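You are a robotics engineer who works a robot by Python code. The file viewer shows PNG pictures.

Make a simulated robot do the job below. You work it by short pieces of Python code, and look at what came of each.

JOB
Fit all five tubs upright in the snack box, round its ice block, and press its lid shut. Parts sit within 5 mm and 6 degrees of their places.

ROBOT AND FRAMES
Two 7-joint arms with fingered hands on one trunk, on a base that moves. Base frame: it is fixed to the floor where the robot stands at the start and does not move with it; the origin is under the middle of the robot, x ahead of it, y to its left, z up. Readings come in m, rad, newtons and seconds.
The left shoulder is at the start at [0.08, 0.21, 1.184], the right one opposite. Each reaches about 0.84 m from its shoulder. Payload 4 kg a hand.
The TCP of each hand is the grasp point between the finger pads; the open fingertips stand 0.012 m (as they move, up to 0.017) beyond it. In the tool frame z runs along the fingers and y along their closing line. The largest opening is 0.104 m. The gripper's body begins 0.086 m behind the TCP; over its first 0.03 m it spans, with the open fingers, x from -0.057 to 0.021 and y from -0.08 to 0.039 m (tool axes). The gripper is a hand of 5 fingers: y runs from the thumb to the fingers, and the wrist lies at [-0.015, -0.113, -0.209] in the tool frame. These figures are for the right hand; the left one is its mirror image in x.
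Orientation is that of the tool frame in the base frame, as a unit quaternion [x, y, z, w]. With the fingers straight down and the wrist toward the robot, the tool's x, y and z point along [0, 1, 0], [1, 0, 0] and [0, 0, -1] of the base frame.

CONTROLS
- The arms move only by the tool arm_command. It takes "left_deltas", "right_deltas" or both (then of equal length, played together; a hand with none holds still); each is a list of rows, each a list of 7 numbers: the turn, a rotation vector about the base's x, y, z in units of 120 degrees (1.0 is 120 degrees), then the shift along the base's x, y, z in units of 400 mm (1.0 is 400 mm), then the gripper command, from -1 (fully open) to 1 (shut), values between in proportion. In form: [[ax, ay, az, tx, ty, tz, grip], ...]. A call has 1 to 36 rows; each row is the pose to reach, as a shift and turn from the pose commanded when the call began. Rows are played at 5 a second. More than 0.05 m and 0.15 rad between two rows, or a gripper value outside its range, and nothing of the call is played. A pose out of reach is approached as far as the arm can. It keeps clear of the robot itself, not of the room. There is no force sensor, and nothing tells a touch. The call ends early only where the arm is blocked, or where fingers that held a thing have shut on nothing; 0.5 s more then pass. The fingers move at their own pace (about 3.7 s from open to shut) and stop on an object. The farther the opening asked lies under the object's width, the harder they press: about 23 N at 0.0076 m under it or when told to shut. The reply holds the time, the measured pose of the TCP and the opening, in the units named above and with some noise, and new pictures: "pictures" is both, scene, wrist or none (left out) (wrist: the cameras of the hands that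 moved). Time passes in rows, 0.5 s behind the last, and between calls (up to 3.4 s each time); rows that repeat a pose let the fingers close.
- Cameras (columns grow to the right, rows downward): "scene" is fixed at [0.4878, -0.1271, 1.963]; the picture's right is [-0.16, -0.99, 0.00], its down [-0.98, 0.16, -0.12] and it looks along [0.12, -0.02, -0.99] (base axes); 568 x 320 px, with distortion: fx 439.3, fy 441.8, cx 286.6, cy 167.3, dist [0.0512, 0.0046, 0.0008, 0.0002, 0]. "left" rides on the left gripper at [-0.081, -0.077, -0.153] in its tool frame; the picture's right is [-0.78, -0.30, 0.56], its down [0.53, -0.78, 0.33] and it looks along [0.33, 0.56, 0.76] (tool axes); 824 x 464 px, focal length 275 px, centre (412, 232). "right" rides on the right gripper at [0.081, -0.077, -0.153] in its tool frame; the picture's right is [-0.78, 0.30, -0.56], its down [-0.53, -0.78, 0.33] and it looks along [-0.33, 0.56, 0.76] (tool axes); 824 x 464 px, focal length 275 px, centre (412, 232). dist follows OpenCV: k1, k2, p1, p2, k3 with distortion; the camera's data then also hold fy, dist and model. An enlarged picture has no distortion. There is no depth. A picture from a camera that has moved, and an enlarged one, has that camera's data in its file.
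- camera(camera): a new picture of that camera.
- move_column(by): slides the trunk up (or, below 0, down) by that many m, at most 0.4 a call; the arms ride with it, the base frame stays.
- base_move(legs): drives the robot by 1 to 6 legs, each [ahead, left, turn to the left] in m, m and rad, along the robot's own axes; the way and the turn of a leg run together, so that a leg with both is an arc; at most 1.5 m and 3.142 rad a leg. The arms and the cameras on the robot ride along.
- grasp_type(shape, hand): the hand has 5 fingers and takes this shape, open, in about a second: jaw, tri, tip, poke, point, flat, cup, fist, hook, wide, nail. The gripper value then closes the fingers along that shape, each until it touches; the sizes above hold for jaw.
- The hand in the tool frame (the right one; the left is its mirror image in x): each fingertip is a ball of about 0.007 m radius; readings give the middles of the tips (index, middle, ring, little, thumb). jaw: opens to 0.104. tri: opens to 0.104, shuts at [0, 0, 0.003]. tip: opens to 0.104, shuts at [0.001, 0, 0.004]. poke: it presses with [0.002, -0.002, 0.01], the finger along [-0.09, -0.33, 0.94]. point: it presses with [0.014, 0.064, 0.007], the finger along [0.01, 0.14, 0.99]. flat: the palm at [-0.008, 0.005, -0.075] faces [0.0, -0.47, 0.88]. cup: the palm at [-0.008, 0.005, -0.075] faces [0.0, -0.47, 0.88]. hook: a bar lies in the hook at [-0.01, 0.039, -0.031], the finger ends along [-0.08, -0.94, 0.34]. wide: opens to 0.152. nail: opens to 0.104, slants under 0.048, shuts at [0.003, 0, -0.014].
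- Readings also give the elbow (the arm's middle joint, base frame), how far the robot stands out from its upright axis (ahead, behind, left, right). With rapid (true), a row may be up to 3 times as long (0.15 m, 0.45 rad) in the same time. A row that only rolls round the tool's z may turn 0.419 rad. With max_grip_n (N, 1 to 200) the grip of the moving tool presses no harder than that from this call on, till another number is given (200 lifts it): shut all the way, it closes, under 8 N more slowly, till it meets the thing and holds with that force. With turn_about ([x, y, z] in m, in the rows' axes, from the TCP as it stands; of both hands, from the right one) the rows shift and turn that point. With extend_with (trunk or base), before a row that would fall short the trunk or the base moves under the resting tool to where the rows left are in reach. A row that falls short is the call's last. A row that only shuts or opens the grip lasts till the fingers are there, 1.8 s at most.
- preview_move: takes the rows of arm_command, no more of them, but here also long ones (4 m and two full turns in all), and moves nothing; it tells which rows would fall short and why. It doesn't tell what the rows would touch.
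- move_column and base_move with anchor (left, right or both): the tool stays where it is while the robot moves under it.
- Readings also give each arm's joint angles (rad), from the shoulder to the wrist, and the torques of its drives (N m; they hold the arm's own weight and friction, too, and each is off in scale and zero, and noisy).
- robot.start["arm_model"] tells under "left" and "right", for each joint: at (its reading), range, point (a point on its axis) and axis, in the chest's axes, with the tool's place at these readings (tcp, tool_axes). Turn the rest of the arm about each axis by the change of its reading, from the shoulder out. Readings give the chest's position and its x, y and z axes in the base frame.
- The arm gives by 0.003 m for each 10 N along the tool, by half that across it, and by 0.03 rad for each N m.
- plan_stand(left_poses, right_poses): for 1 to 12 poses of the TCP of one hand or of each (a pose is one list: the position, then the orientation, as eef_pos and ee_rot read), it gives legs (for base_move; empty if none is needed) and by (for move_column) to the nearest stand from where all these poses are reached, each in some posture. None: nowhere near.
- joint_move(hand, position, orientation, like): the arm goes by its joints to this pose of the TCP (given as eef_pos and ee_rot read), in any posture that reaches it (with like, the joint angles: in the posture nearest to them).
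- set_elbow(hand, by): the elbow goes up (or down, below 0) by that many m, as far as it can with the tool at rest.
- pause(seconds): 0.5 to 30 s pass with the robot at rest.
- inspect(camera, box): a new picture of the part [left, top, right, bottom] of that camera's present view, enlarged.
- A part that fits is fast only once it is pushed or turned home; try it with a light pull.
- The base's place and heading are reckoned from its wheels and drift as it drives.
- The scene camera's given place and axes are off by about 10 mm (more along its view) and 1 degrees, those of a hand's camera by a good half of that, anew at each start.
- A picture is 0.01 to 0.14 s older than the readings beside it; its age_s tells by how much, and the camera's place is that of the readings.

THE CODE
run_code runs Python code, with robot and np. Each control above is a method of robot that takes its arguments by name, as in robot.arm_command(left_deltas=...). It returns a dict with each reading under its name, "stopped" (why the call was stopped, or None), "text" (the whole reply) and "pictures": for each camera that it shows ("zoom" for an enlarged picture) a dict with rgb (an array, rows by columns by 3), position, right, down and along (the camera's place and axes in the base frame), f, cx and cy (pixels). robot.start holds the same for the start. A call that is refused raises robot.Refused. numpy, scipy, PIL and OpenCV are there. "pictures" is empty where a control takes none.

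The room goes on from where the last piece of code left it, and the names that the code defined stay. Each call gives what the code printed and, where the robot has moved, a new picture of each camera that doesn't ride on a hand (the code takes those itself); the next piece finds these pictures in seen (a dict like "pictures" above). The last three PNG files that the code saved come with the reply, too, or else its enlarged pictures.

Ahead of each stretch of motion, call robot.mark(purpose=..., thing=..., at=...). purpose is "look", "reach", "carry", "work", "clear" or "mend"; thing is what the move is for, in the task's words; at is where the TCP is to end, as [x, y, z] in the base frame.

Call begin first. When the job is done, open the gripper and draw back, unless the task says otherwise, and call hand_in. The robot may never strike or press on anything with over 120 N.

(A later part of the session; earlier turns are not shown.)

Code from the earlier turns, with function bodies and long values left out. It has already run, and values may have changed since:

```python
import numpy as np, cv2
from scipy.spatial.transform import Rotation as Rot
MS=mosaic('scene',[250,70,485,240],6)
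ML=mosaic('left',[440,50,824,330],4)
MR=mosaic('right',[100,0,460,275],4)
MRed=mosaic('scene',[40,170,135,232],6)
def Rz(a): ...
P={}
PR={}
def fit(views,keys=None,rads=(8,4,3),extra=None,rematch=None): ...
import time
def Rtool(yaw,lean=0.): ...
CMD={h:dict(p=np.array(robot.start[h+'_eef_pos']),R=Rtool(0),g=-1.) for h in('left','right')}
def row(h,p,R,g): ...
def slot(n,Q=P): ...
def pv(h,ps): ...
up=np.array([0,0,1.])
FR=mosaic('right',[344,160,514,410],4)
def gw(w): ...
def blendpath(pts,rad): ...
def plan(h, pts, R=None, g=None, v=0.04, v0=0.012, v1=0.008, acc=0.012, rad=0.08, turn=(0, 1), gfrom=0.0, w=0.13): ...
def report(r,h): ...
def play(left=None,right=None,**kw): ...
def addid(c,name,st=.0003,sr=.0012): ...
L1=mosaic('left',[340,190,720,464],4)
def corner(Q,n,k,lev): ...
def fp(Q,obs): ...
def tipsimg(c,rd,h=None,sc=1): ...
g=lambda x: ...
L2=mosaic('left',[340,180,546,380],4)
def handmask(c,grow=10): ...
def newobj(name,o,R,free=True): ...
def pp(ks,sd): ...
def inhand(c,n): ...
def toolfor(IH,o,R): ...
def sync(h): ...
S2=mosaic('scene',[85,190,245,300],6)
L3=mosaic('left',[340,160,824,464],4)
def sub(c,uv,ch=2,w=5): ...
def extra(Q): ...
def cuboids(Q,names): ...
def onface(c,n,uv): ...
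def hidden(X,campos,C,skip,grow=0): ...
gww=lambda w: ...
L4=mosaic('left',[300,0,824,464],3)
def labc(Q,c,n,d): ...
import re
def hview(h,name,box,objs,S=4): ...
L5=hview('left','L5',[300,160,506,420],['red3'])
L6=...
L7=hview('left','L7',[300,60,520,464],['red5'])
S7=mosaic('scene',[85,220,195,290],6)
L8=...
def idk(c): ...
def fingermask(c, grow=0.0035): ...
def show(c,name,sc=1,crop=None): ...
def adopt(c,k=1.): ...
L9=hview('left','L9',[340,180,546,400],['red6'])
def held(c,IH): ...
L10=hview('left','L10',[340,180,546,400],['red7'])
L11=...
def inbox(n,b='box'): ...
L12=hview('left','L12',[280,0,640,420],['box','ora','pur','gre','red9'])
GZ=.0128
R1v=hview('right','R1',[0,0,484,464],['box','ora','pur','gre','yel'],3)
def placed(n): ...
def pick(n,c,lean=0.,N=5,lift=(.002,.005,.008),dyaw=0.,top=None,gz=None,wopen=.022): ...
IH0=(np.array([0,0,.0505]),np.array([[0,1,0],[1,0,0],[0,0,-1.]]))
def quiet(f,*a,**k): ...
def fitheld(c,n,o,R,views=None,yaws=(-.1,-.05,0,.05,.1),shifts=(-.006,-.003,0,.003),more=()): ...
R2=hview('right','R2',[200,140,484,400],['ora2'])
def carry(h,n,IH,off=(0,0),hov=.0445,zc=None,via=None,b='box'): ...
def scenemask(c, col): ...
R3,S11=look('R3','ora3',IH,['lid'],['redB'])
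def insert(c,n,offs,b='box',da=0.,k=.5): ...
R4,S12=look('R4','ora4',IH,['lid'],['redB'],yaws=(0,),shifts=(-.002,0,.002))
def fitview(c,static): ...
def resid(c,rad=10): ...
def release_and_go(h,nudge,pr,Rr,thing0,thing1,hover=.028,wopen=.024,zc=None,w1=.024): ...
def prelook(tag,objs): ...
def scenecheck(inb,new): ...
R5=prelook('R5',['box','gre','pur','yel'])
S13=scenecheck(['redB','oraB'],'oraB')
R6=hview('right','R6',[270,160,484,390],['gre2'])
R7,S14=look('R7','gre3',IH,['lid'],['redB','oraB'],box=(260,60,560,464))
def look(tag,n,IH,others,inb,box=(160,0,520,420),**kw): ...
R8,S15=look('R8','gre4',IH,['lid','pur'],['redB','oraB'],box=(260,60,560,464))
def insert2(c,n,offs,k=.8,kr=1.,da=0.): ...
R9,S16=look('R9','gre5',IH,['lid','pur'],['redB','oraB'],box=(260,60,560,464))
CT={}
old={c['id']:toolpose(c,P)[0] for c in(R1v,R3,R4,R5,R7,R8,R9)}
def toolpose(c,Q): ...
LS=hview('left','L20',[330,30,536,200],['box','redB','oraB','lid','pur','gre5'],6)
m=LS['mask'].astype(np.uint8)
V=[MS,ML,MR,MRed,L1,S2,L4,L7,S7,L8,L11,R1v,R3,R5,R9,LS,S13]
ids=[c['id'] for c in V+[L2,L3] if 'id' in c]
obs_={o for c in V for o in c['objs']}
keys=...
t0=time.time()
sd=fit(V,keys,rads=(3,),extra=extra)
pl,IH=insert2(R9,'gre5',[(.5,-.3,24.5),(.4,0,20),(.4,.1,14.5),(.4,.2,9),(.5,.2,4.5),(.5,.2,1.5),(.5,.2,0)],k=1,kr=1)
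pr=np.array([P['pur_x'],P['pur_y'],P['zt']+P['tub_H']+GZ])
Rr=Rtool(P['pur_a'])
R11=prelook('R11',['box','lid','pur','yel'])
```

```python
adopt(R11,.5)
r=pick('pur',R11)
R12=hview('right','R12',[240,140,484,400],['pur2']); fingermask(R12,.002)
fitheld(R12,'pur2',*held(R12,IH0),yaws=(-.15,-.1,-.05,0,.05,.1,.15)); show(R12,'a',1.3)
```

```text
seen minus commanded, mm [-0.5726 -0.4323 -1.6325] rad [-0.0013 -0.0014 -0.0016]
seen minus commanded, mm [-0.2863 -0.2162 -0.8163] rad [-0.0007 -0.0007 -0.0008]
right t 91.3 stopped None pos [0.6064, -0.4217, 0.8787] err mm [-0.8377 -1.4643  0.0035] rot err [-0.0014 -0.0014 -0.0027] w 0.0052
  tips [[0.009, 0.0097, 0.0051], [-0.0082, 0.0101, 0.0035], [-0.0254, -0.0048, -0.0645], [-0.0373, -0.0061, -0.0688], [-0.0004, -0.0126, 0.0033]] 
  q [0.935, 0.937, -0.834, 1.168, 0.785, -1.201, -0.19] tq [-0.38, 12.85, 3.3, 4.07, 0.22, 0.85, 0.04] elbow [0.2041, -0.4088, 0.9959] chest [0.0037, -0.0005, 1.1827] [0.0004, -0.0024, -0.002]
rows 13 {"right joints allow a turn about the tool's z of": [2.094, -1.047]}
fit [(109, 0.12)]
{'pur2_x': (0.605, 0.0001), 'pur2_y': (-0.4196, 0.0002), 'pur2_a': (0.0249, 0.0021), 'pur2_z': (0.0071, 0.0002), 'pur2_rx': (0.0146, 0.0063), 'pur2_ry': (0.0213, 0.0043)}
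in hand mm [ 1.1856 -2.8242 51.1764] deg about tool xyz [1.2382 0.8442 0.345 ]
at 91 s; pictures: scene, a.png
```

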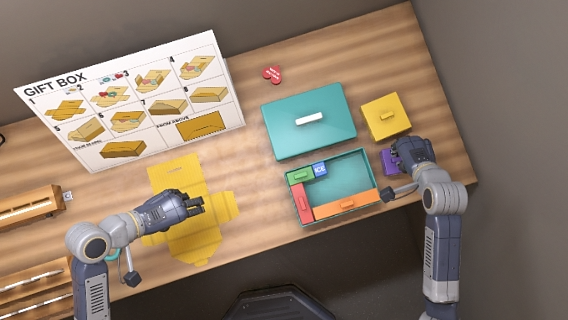

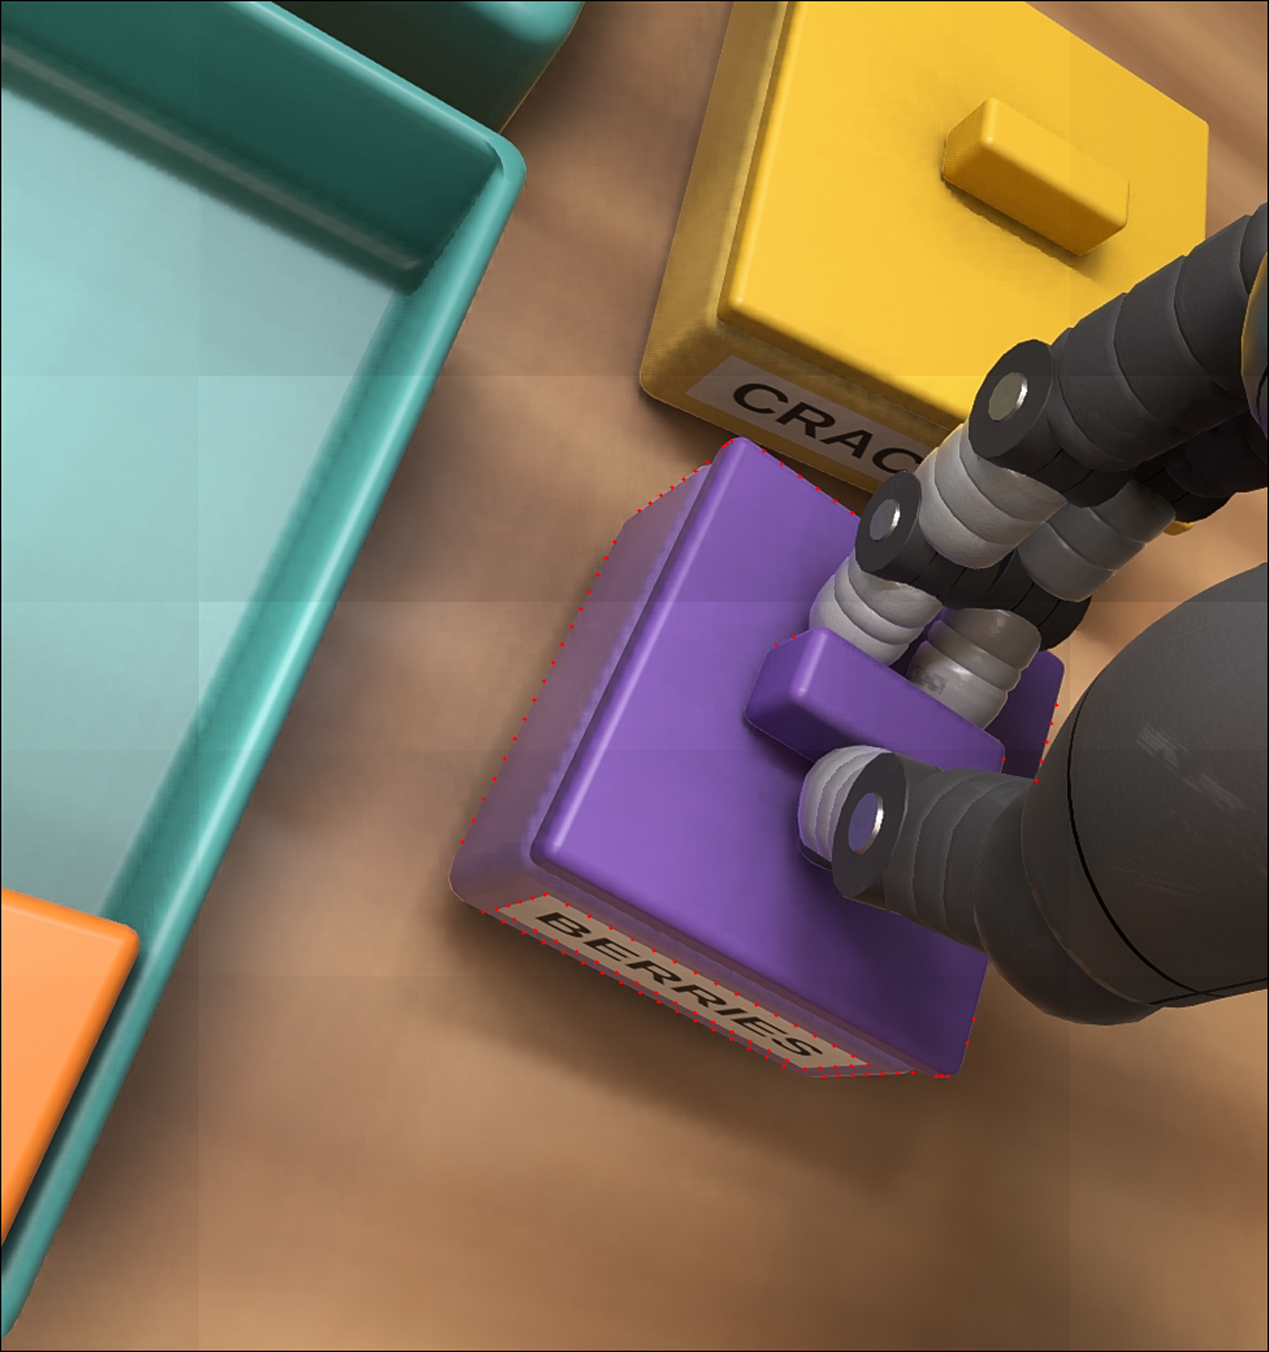

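```python
IH=inhand(R12,'pur2'); s,a=slot('pur')
robot.mark(purpose='carry',thing='purple tub (berries)',at=list(map(float,s+.051*up)))
r=carry('right','pur',IH,off=(-.6,-1),hov=.042,zc=s[2]+.051+.060)
INB=['redB','oraB','greB']
R13,S19=look('R13','pur3',IH,['lid'],INB,box=(200,40,520,440))
```

```text
right t 94.8 stopped None pos [0.5574, -0.2147, 0.932] err mm [-2.0561  0.9155  0.9727] rot err [ 0.0042  0.0033 -0.0016] w 0.0052
  tips [[0.009, 0.0097, 0.0051], [-0.0082, 0.0101, 0.0035], [-0.0254, -0.0048, -0.0645], [-0.0373, -0.0061, -0.0688], [-0.0004, -0.0126, 0.0033]] 
  q [0.778, 0.848, -0.972, 1.705, 0.604, -1.463, 0.264] tq [0.05, 10.15, 3.13, 3.82, -0.17, 0.83, -0.01] elbow [0.2221, -0.3743, 0.979] chest [0.0037, 0.0001, 1.1823] [0.0004, -0.0024, -0.002]
rows 15 {"right joints allow a turn about the tool's z of": [1.222, -2.967]}
view 309 [-0.0009 -0.0003 -0.0001 -0.0005  0.002   0.0008]
view 334 [ 0.0004  0.0001  0.0004  0.0003  0.0012 -0.0001]
fit [(696, 0.22), (635, 0.32), (486, 0.25)]
{'pur3_x': (0.5561, 0.0001), 'pur3_y': (-0.2142, 0.0001), 'pur3_a': (0.1575, 0.0017), 'pur3_z': (0.0603, 0.0002), 'pur3_rx': (0.0088, 0.0053), 'pur3_ry': (0.0058, 0.0033)}
in hand mm [ 1.226  -2.8646 51.3241] deg about tool xyz [1.4053 1.0767 0.3985]
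seen minus commanded, mm [-1.3566  1.0338  0.4704] rad [ 0.0042  0.0035 -0.0014]
pur3 offset from slot (far,left,up) mm [-1.9564  0.5196 42.3292] rot deg [ 0.5032  0.329  -0.132 ]
at 95 s; pictures: scene, a.png, b.png
```

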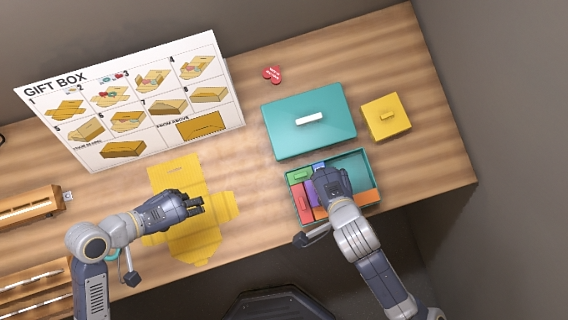

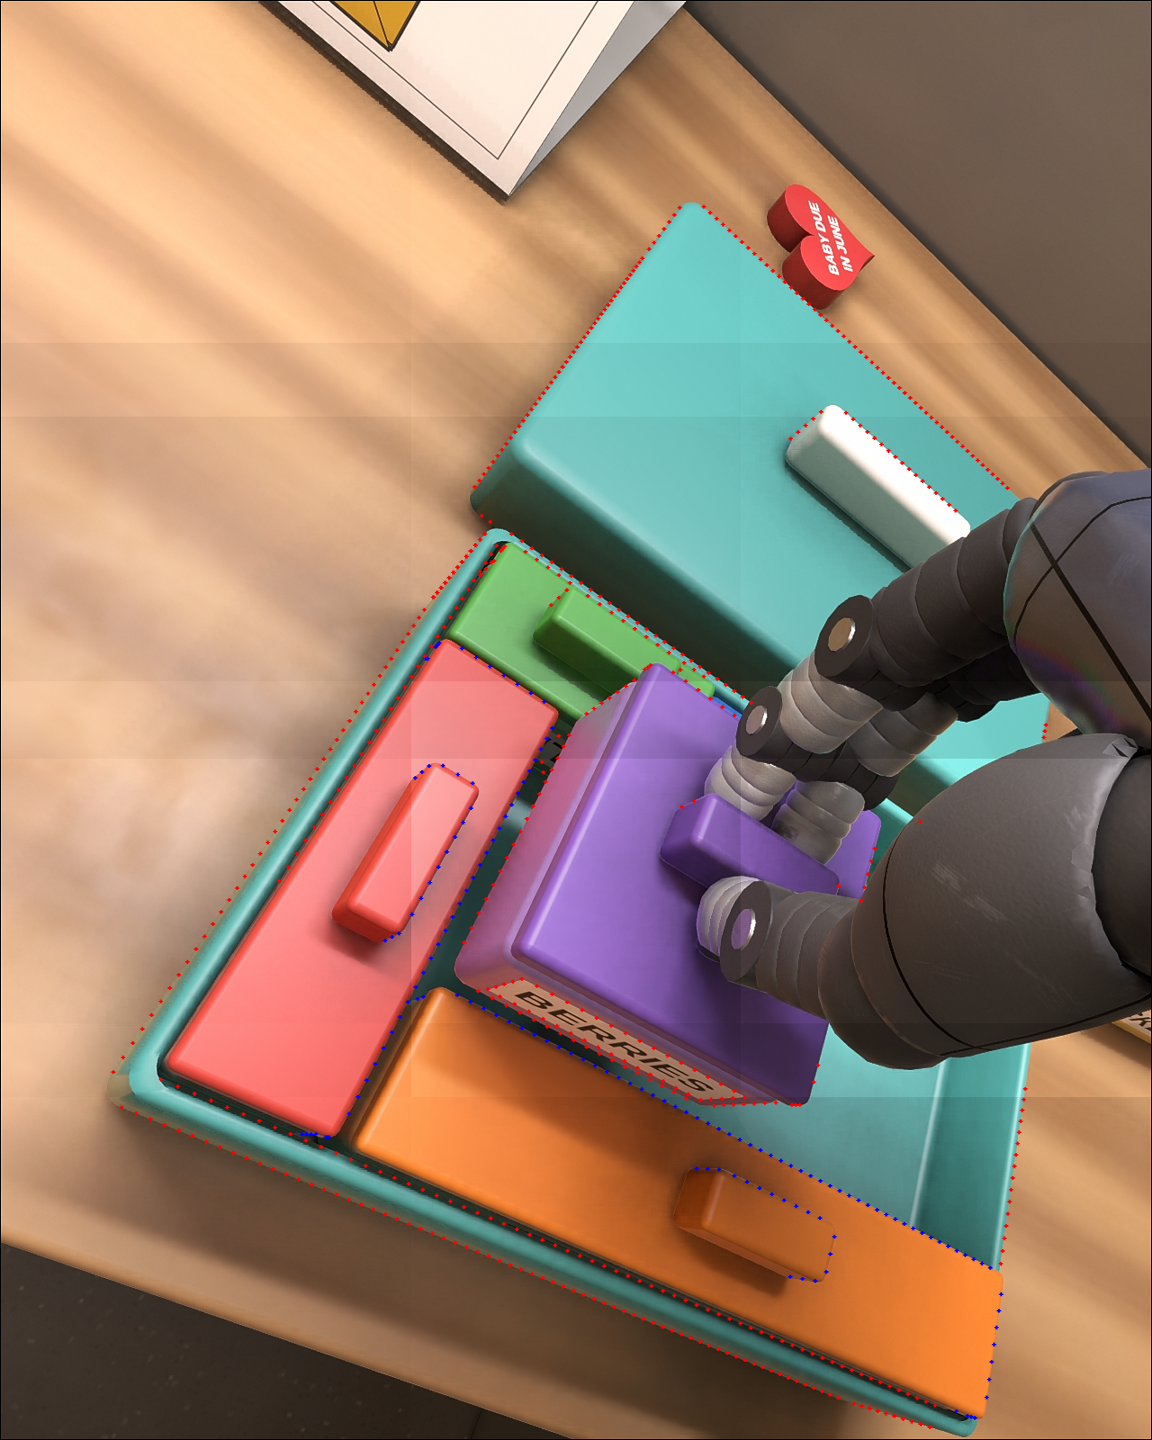

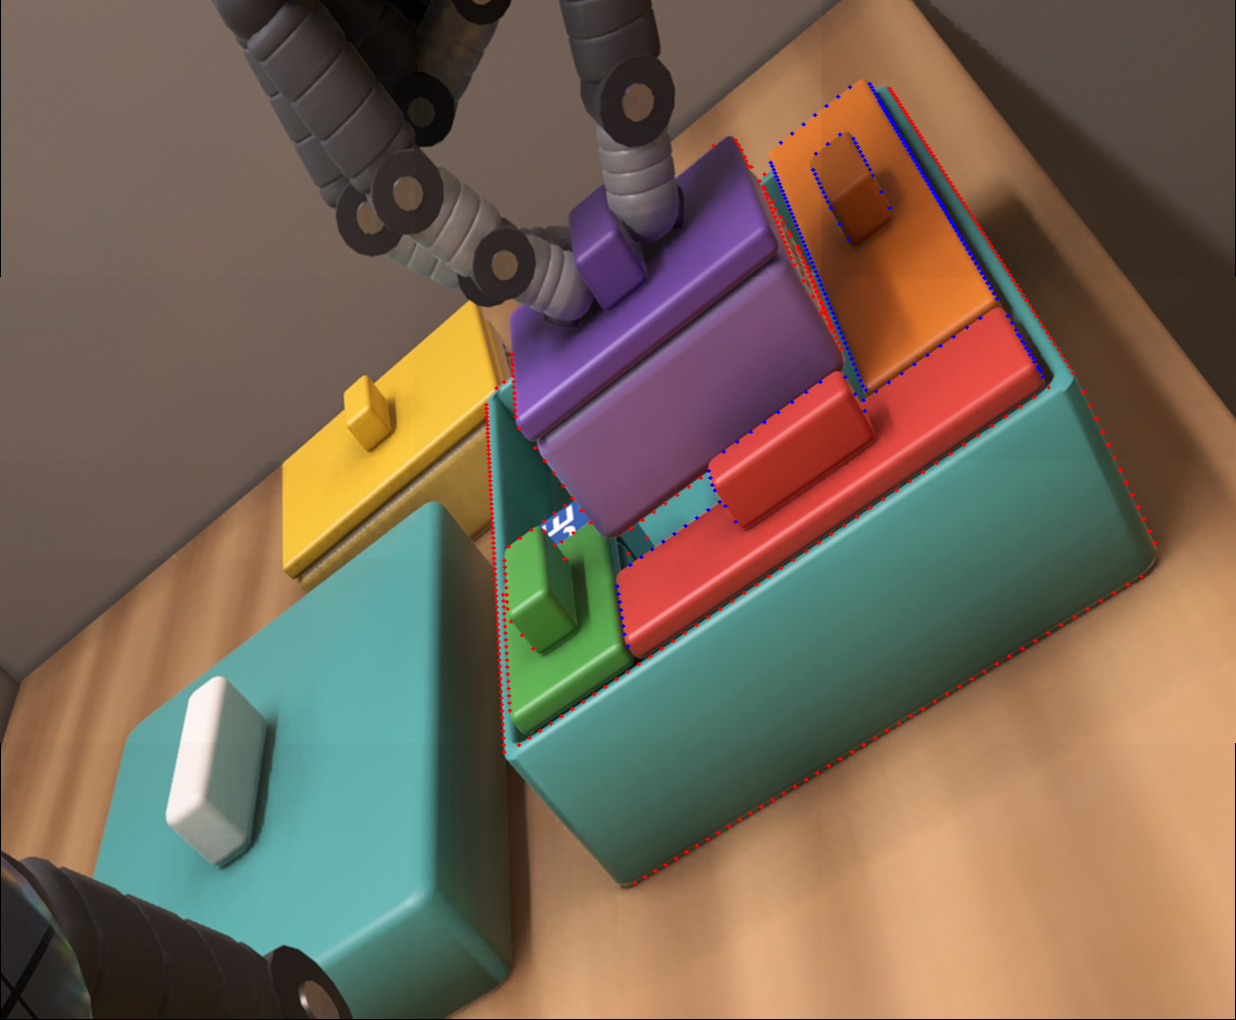

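```python
pl,IH=insert2(R13,'pur3',[(-1,.4,41.8),(-.65,.3,40.8),(-.65,.3,39),(-.65,.3,36.5),(-.65,.3,33.5),(-.65,.3,30.5),(-.65,.3,28)],k=.9,da=-.002)
r=play(right=pl)
R14,S20=look('R14','pur4',IH,['lid'],INB,box=(200,40,520,440),yaws=(0,),shifts=(-.002,0,.002))
```

```text
seen minus commanded, mm [-1.3566  1.0338  0.4704] rad [ 0.0042  0.0035 -0.0014]
right t 96.5 stopped None pos [0.56, -0.2145, 0.9162] err mm [ 0.9386 -0.3088 -0.9827] rot err [-0.0032  0.003  -0.002 ] w 0.0059
  tips [[0.009, 0.0097, 0.0051], [-0.0087, 0.0096, 0.0039], [-0.0254, -0.0048, -0.0645], [-0.0373, -0.0061, -0.0688], [0.0011, -0.0125, 0.0033]] 
  q [0.784, 0.813, -0.995, 1.696, 0.565, -1.426, 0.253] tq [-0.44, 9.39, 2.99, 3.97, -0.29, 0.86, 0.06] elbow [0.2153, -0.3706, 0.9673] chest [0.0037, 0.0001, 1.1823] [0.0004, -0.0024, -0.002]
rows 7 {"right joints allow a turn about the tool's z of": [1.222, -2.967]}
view 285 [-0.0002 -0.0008 -0.0001  0.001   0.0008 -0.0011]
view 326 [0.0003 0.0001 0.0004 0.0004 0.0013 0.    ]
fit [(635, 0.24), (638, 0.39), (491, 0.24)]
{'pur4_x': (0.5576, 0.0001), 'pur4_y': (-0.2141, 0.0001), 'pur4_a': (0.139, 0.0018), 'pur4_z': (0.0461, 0.0002), 'pur4_rx': (-0.0051, 0.006), 'pur4_ry': (0.007, 0.0037)}
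in hand mm [ 1.2217 -3.1642 51.0722] deg about tool xyz [1.753  0.9012 1.4591]
seen minus commanded, mm [ 0.5258  0.3212 -0.1708] rad [-0.0023  0.0009 -0.0002]
pur4 offset from slot (far,left,up) mm [-0.4484  0.4213 28.0756] rot deg [-0.2887  0.4066 -1.1907]
at 97 s; pictures: scene, a.png, b.png
```

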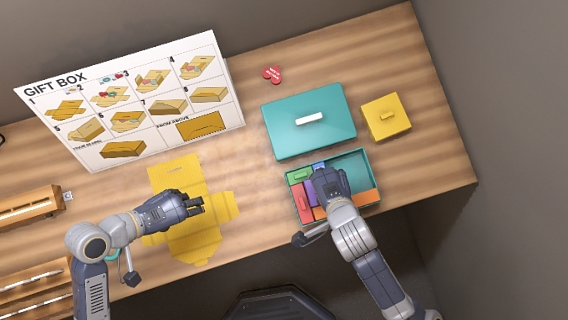

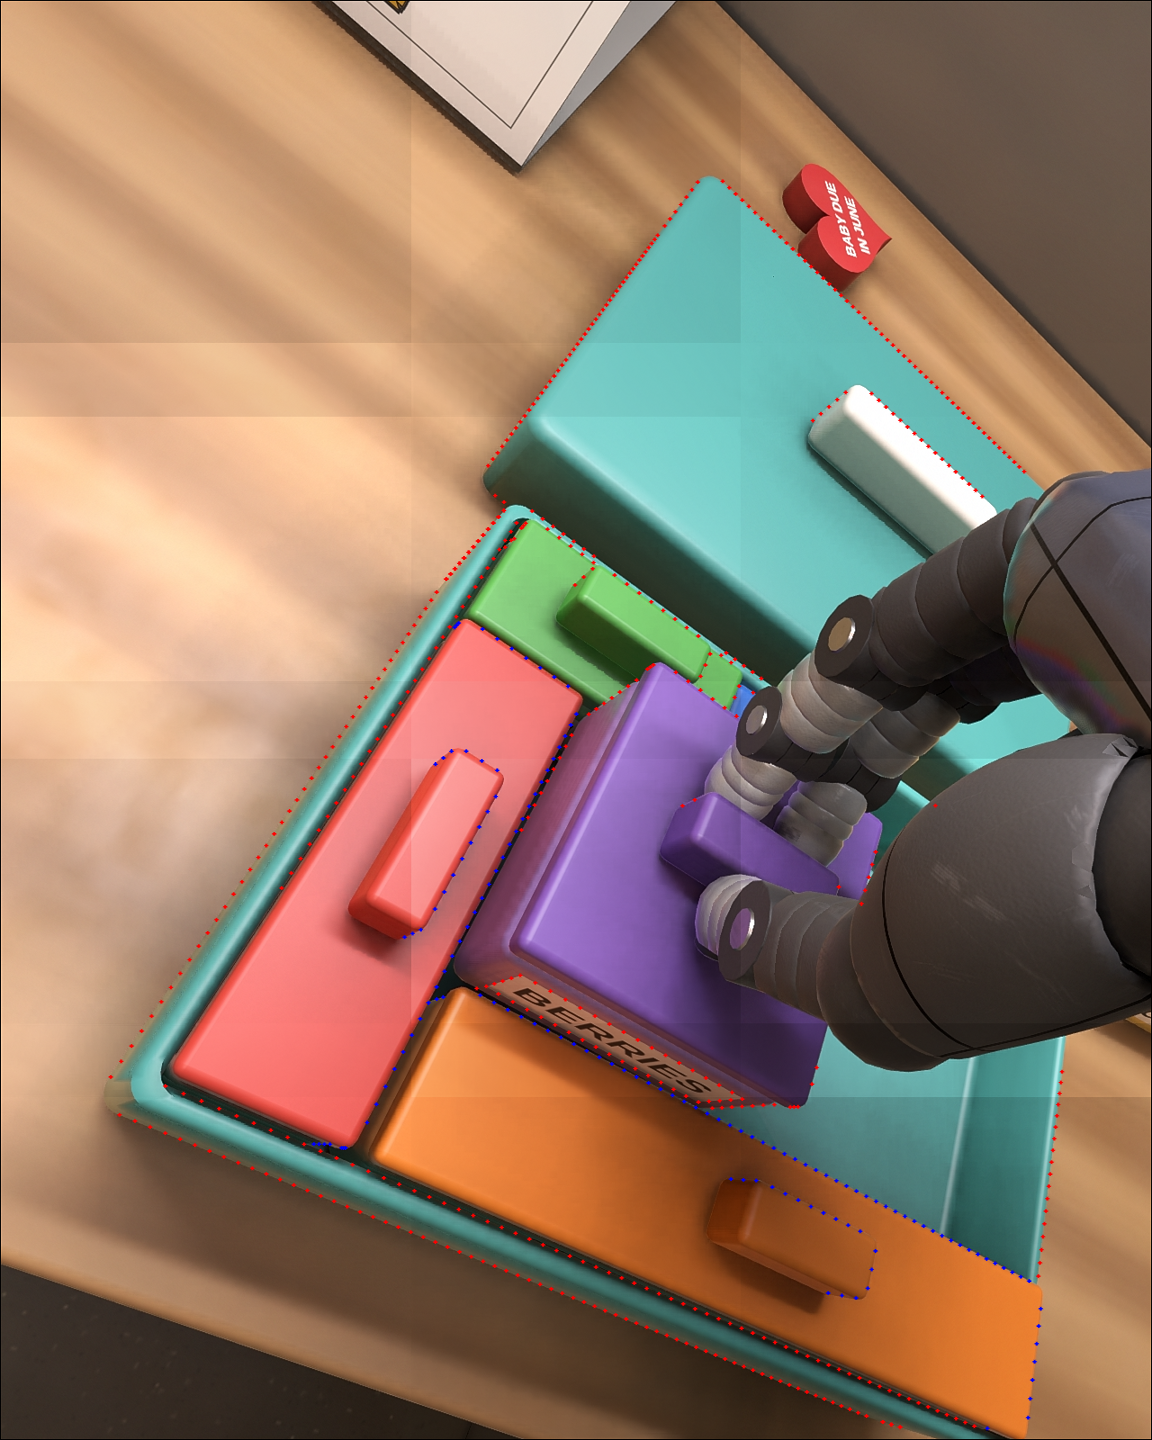

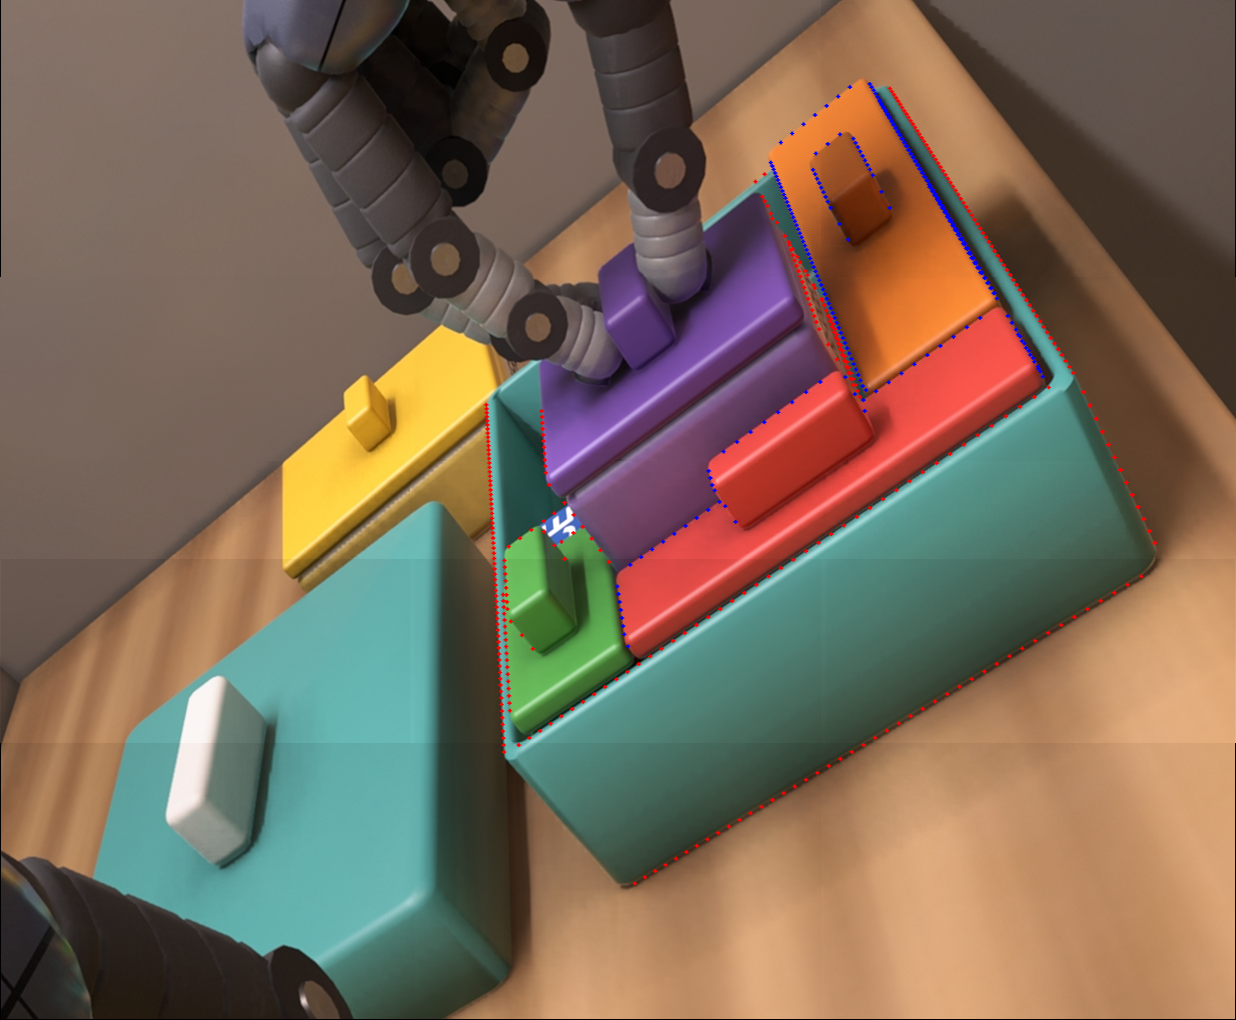

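```python
pl,IH=insert2(R14,'pur4',[(-.5,.5,25.5),(-.5,.7,21),(-.4,.9,15),(-.3,1,9),(-.3,1,4.5),(-.3,1,1.5),(-.3,1,0)],k=1,kr=.7)
r=play(right=pl); assert r['stopped'] is None and abs(r['right_eef_pos'][2]-CMD['right']['p'][2])<.0025
pr=np.array([P['yel_x'],P['yel_y'],P['zt']+P['tub_H']+GZ]); Rr=Rtool(P['yel_a'])
r=release_and_go('right',(0,0,-.2),pr,Rr,'purple tub (berries)','yellow tub (crackers)')
INB=['redB','oraB','greB','purB']
R15=prelook('R15',['box','lid','yel']); S21=scenecheck(INB,'purB')
```

```text
seen minus commanded, mm [ 0.5258  0.3212 -0.1708] rad [-0.0023  0.0009 -0.0002]
right t 98.2 stopped None pos [0.5585, -0.214, 0.8894] err mm [-0.9183 -0.5335  0.4553] rot err [ 0.0025 -0.0026 -0.0005] w 0.0059
  tips [[0.009, 0.0097, 0.0051], [-0.0087, 0.0096, 0.0039], [-0.0254, -0.0048, -0.0645], [-0.0373, -0.0061, -0.0688], [-0.0002, -0.0129, 0.003]] 
  q [0.822, 0.752, -1.038, 1.674, 0.543, -1.344, 0.213] tq [-0.2, 9.27, 2.97, 4.38, -0.24, 0.83, 0.03] elbow [0.198, -0.3677, 0.9561] chest [0.0036, 0.0001, 1.1825] [0.0004, -0.0024, -0.002]
rows 7 {"right joints allow a turn about the tool's z of": [1.396, -2.967]}
right t 99.9 stopped None pos [0.5583, -0.2139, 0.8894] err mm [-1.1183 -0.4335  0.6553] rot err [ 0.0023  0.0002 -0.0006] w 0.0274
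  tips [[0.008, 0.0196, 0.0039], [-0.0097, 0.0185, 0.0042], [-0.0252, -0.0081, -0.0567], [-0.0374, -0.0076, -0.0628], [-0.0001, -0.0242, 0.0027]] 
  q [0.82, 0.752, -1.038, 1.672, 0.545, -1.344, 0.213] tq [-0.22, 8.93, 3.06, 3.47, -0.07, 0.55, 0.0] elbow [0.198, -0.3677, 0.9561] chest [0.0031, 0.0001, 1.1825] [0.0004, -0.0024, -0.002]
rows 2 {"right joints allow a turn about the tool's z of": [1.396, -2.967]}
right t 103.7 stopped None pos [0.7208, -0.4155, 0.8974] err mm [-0.4908 -1.5207 -1.2965] rot err [-0.0009 -0.0044 -0.0055] w 0.0237
  tips [[0.0091, 0.0188, 0.0039], [-0.0097, 0.0185, 0.0042], [-0.0255, -0.0087, -0.0564], [-0.036, -0.008, -0.0617], [0.0002, -0.0196, 0.0033]] 
  q [0.524, 1.332, -0.667, 0.283, 1.049, -1.025, -0.705] tq [0.02, 16.52, 0.98, 4.93, 0.51, 0.54, 0.0] elbow [0.3232, -0.366, 1.0952] chest [0.0037, -0.0008, 1.1838] [0.0004, -0.0024, -0.002]
rows 13 {"right joints allow a turn about the tool's z of": [1.396, 0.0]}
view 296 [ 0.0005  0.      0.001   0.002  -0.0004  0.0012]
seen minus commanded, mm [ 0.5696 -0.8756 -0.4672] rad [ 0.0021 -0.0055 -0.003 ]
fit [(966, 0.25)]
redB offset from slot (far,left,up) mm [-0.0579  0.9143  0.0064] rot deg [ 0.     0.    -0.143]
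oraB offset from slot (far,left,up) mm [-0.5971 -0.5757  0.    ] rot deg [ 0.      0.     -0.2913]
greB offset from slot (far,left,up) mm [-0.9849  0.0226  0.    ] rot deg [ 0.      0.     -0.0673]
purB offset from slot (far,left,up) mm [0.0035 0.3976 0.    ] rot deg [ 0.      0.     -0.3836]
at 104 s; pictures: scene, a.png, b.png
```

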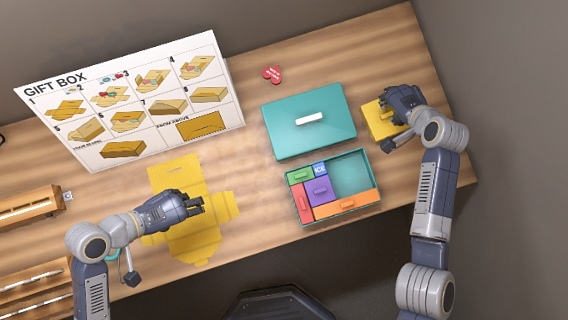

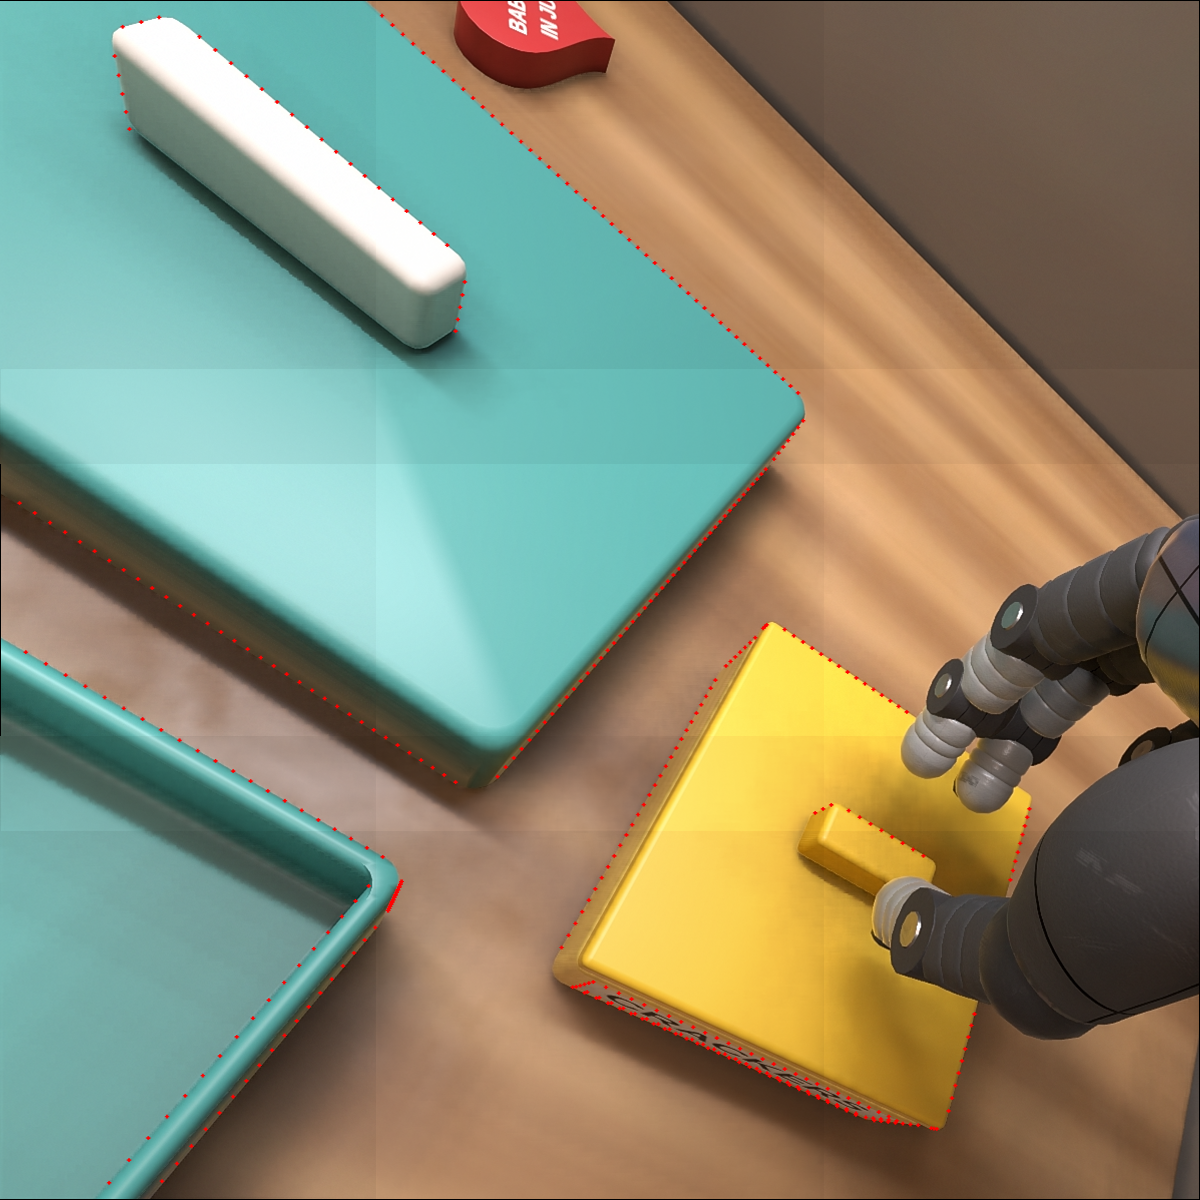

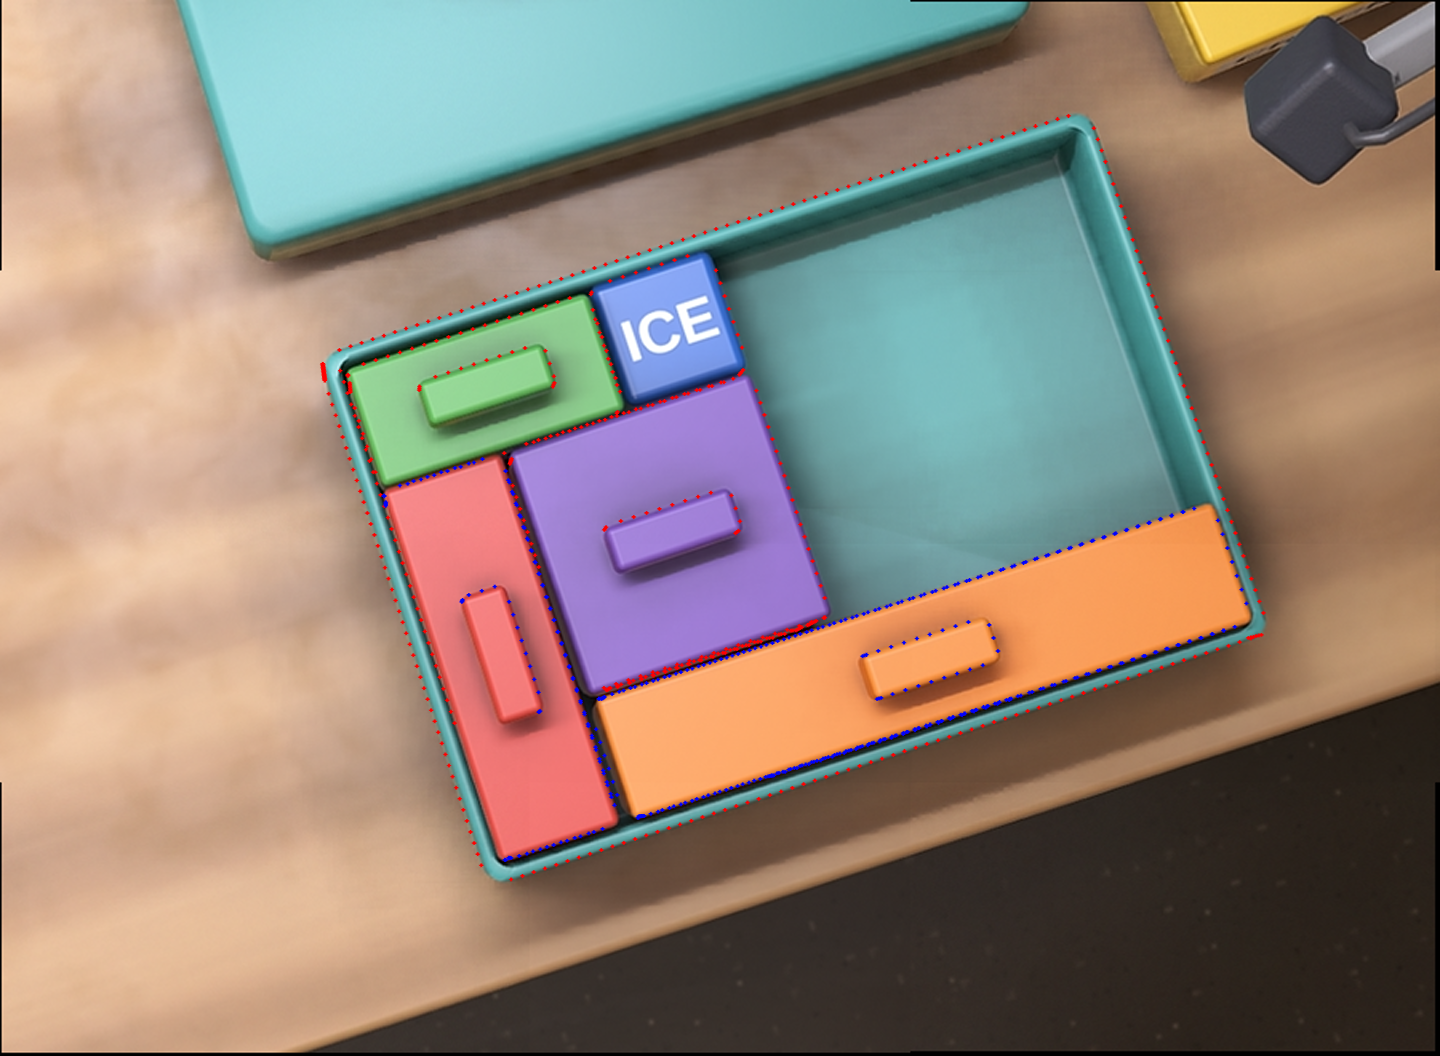

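```python
pvw=pv('right',[(pr,Rr)]); assert 'every row is in reach' in pvw
r=pick('yel',R15,gz=.0125)
R16=hview('right','R16',[220,110,504,420],['yel2']); fingermask(R16,.002)
fitheld(R16,'yel2',*held(R16,IH0)); show(R16,'a',1.1)
```

```text
right every row is in reach
right fingertips at the last pose, as now bent (base frame): [[0.737, -0.402, 0.866], [0.742, -0.419, 0.866], [0.719, -0.441, 0.926], [0.722, -0.452, 0.932], [0.702, -0.42, 0.867]]
seen minus commanded, mm [ 0.5696 -0.8756 -0.4672] rad [ 0.0021 -0.0055 -0.003 ]
right t 107.7 stopped None pos [0.7207, -0.4145, 0.8776] err mm [-0.5908 -0.5207 -0.7965] rot err [ 0.0003 -0.0028  0.0045] w 0.0069
  tips [[0.0077, 0.0123, 0.0034], [-0.0091, 0.0106, 0.0046], [-0.0244, -0.0062, -0.0648], [-0.0373, -0.0075, -0.069], [0.0, -0.0118, 0.0029]] 
  q [0.501, 1.325, -0.644, 0.213, 1.059, -0.984, -0.768] tq [-0.54, 18.02, 1.1, 4.63, 0.75, 0.57, -0.03] elbow [0.3267, -0.3558, 1.0986] chest [0.0038, -0.001, 1.1838] [0.0004, -0.0024, -0.002]
rows 13 {"right joints allow a turn about the tool's z of": [1.396, 0.0]}
fit [(159, 0.1)]
{'yel2_x': (0.7215, 0.0001), 'yel2_y': (-0.4133, 0.0001), 'yel2_a': (0.2116, 0.0011), 'yel2_z': (0.0068, 0.0001), 'yel2_rx': (0.0078, 0.0042), 'yel2_ry': (0.0083, 0.0028)}
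in hand mm [ 0.9765 -1.0872 51.396 ] deg about tool xyz [0.63   0.4034 2.1124]
at 108 s; pictures: scene, a.png
```

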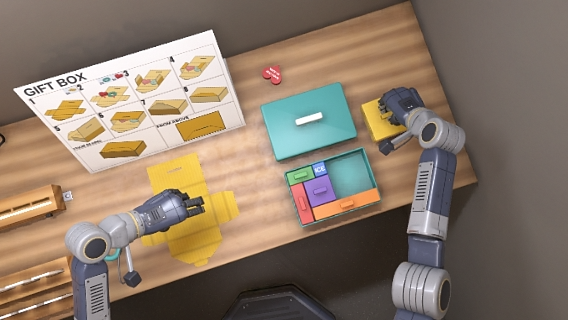

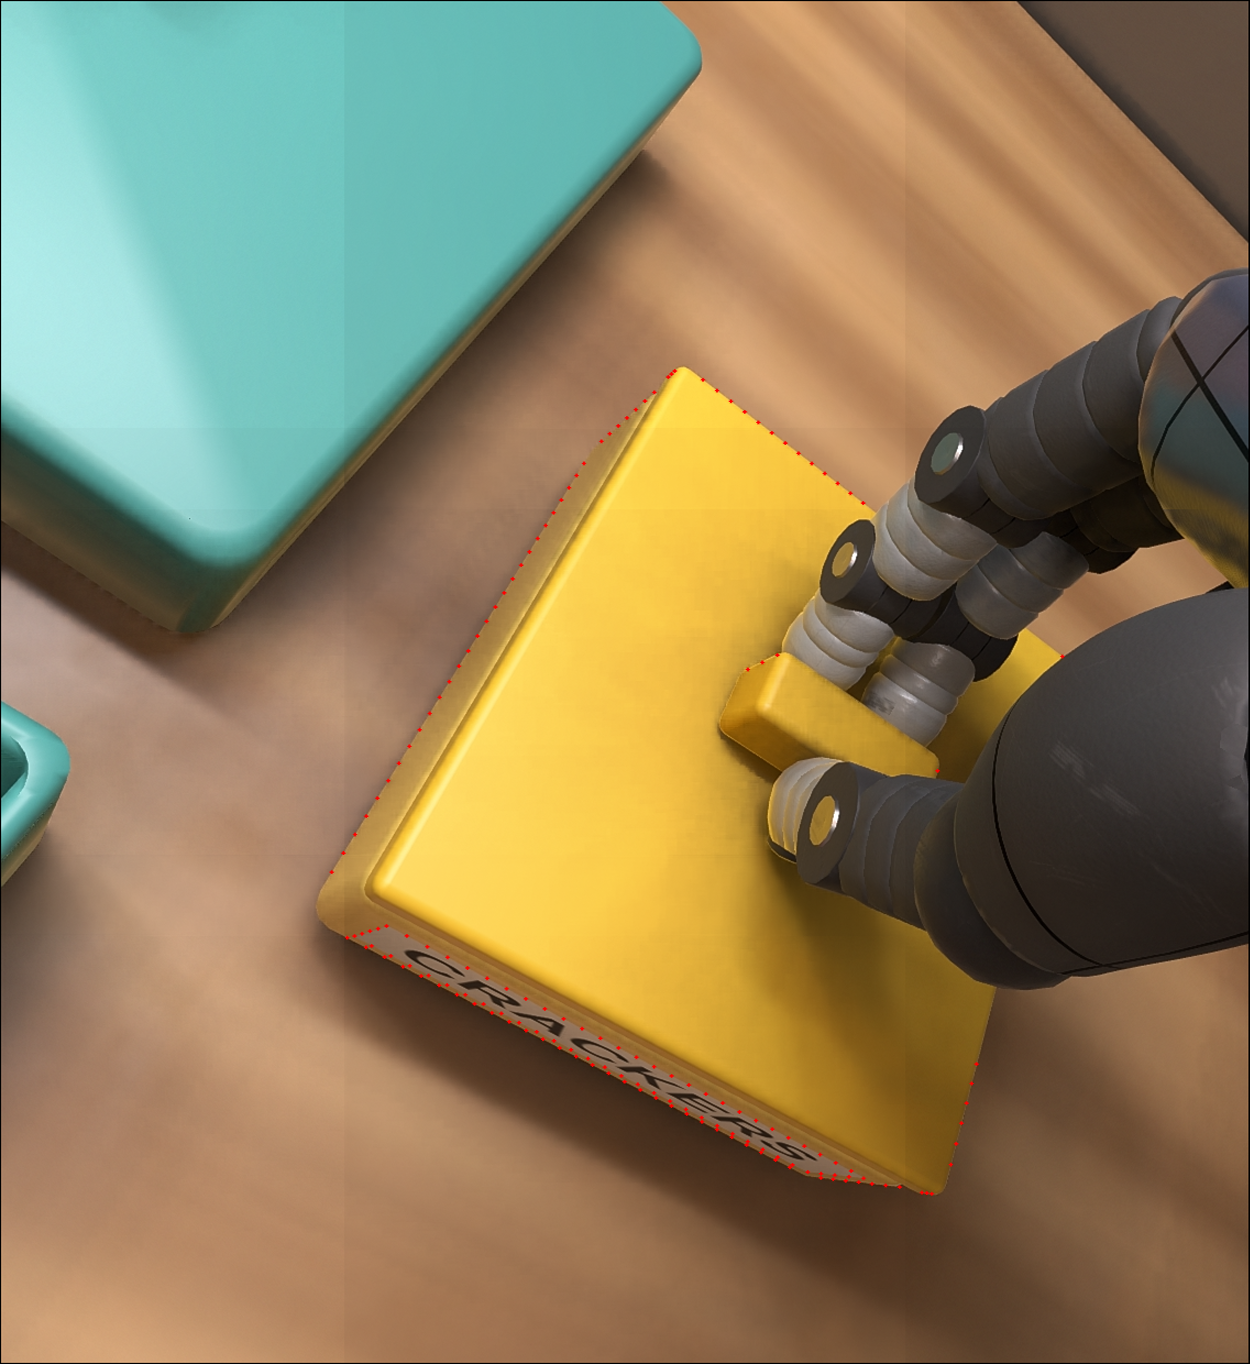

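```python
IH=inhand(R16,'yel2'); s,a=slot('yel')
robot.mark(purpose='carry',thing='yellow tub (crackers)',at=list(map(float,s+.051*up)))
r=carry('right','yel',IH,off=(.3,-1),hov=.0425,zc=s[2]+.051+.060)
R17,S22=look('R17','yel3',IH,['lid'],INB,box=(140,40,520,460))
```

```text
right t 111.6 stopped None pos [0.5889, -0.2976, 0.9326] err mm [-0.6219 -0.5732  0.8996] rot err [0.003  0.0034 0.0031] w 0.0085
  tips [[0.0087, 0.0124, 0.0036], [-0.0084, 0.0099, 0.0039], [-0.0246, -0.0049, -0.0644], [-0.0373, -0.0075, -0.069], [0.0, -0.0118, 0.0029]] 
  q [0.86, 0.941, -0.902, 1.475, 0.78, -1.374, -0.005] tq [-0.29, 11.92, 3.68, 3.54, 0.13, 0.9, -0.01] elbow [0.2213, -0.4001, 0.9986] chest [0.0033, -0.0007, 1.1841] [0.0004, -0.0024, -0.002]
rows 14 {"right joints allow a turn about the tool's z of": [1.571, -1.745]}
view 426 [-0.0011  0.0017  0.001  -0.0007  0.0022  0.0007]
view 345 [ 0.0005 -0.      0.0004  0.0003  0.0006  0.0004]
fit [(864, 0.33), (771, 0.42), (629, 0.22)]
{'yel3_x': (0.5887, 0.0001), 'yel3_y': (-0.2972, 0.0001), 'yel3_a': (0.1606, 0.0009), 'yel3_z': (0.0609, 0.0001), 'yel3_rx': (-0.0008, 0.0024), 'yel3_ry': (0.007, 0.0019)}
in hand mm [ 0.8473 -1.3692 50.8597] deg about tool xyz [0.7616 0.2477 2.2092]
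seen minus commanded, mm [ 0.3519 -0.5047 -0.1192] rad [0.0011 0.005  0.0024]
yel3 offset from slot (far,left,up) mm [ 0.0391 -1.5939 42.9205] rot deg [-0.047   0.4028  0.0427]
at 112 s; pictures: scene, a.png, b.png
```

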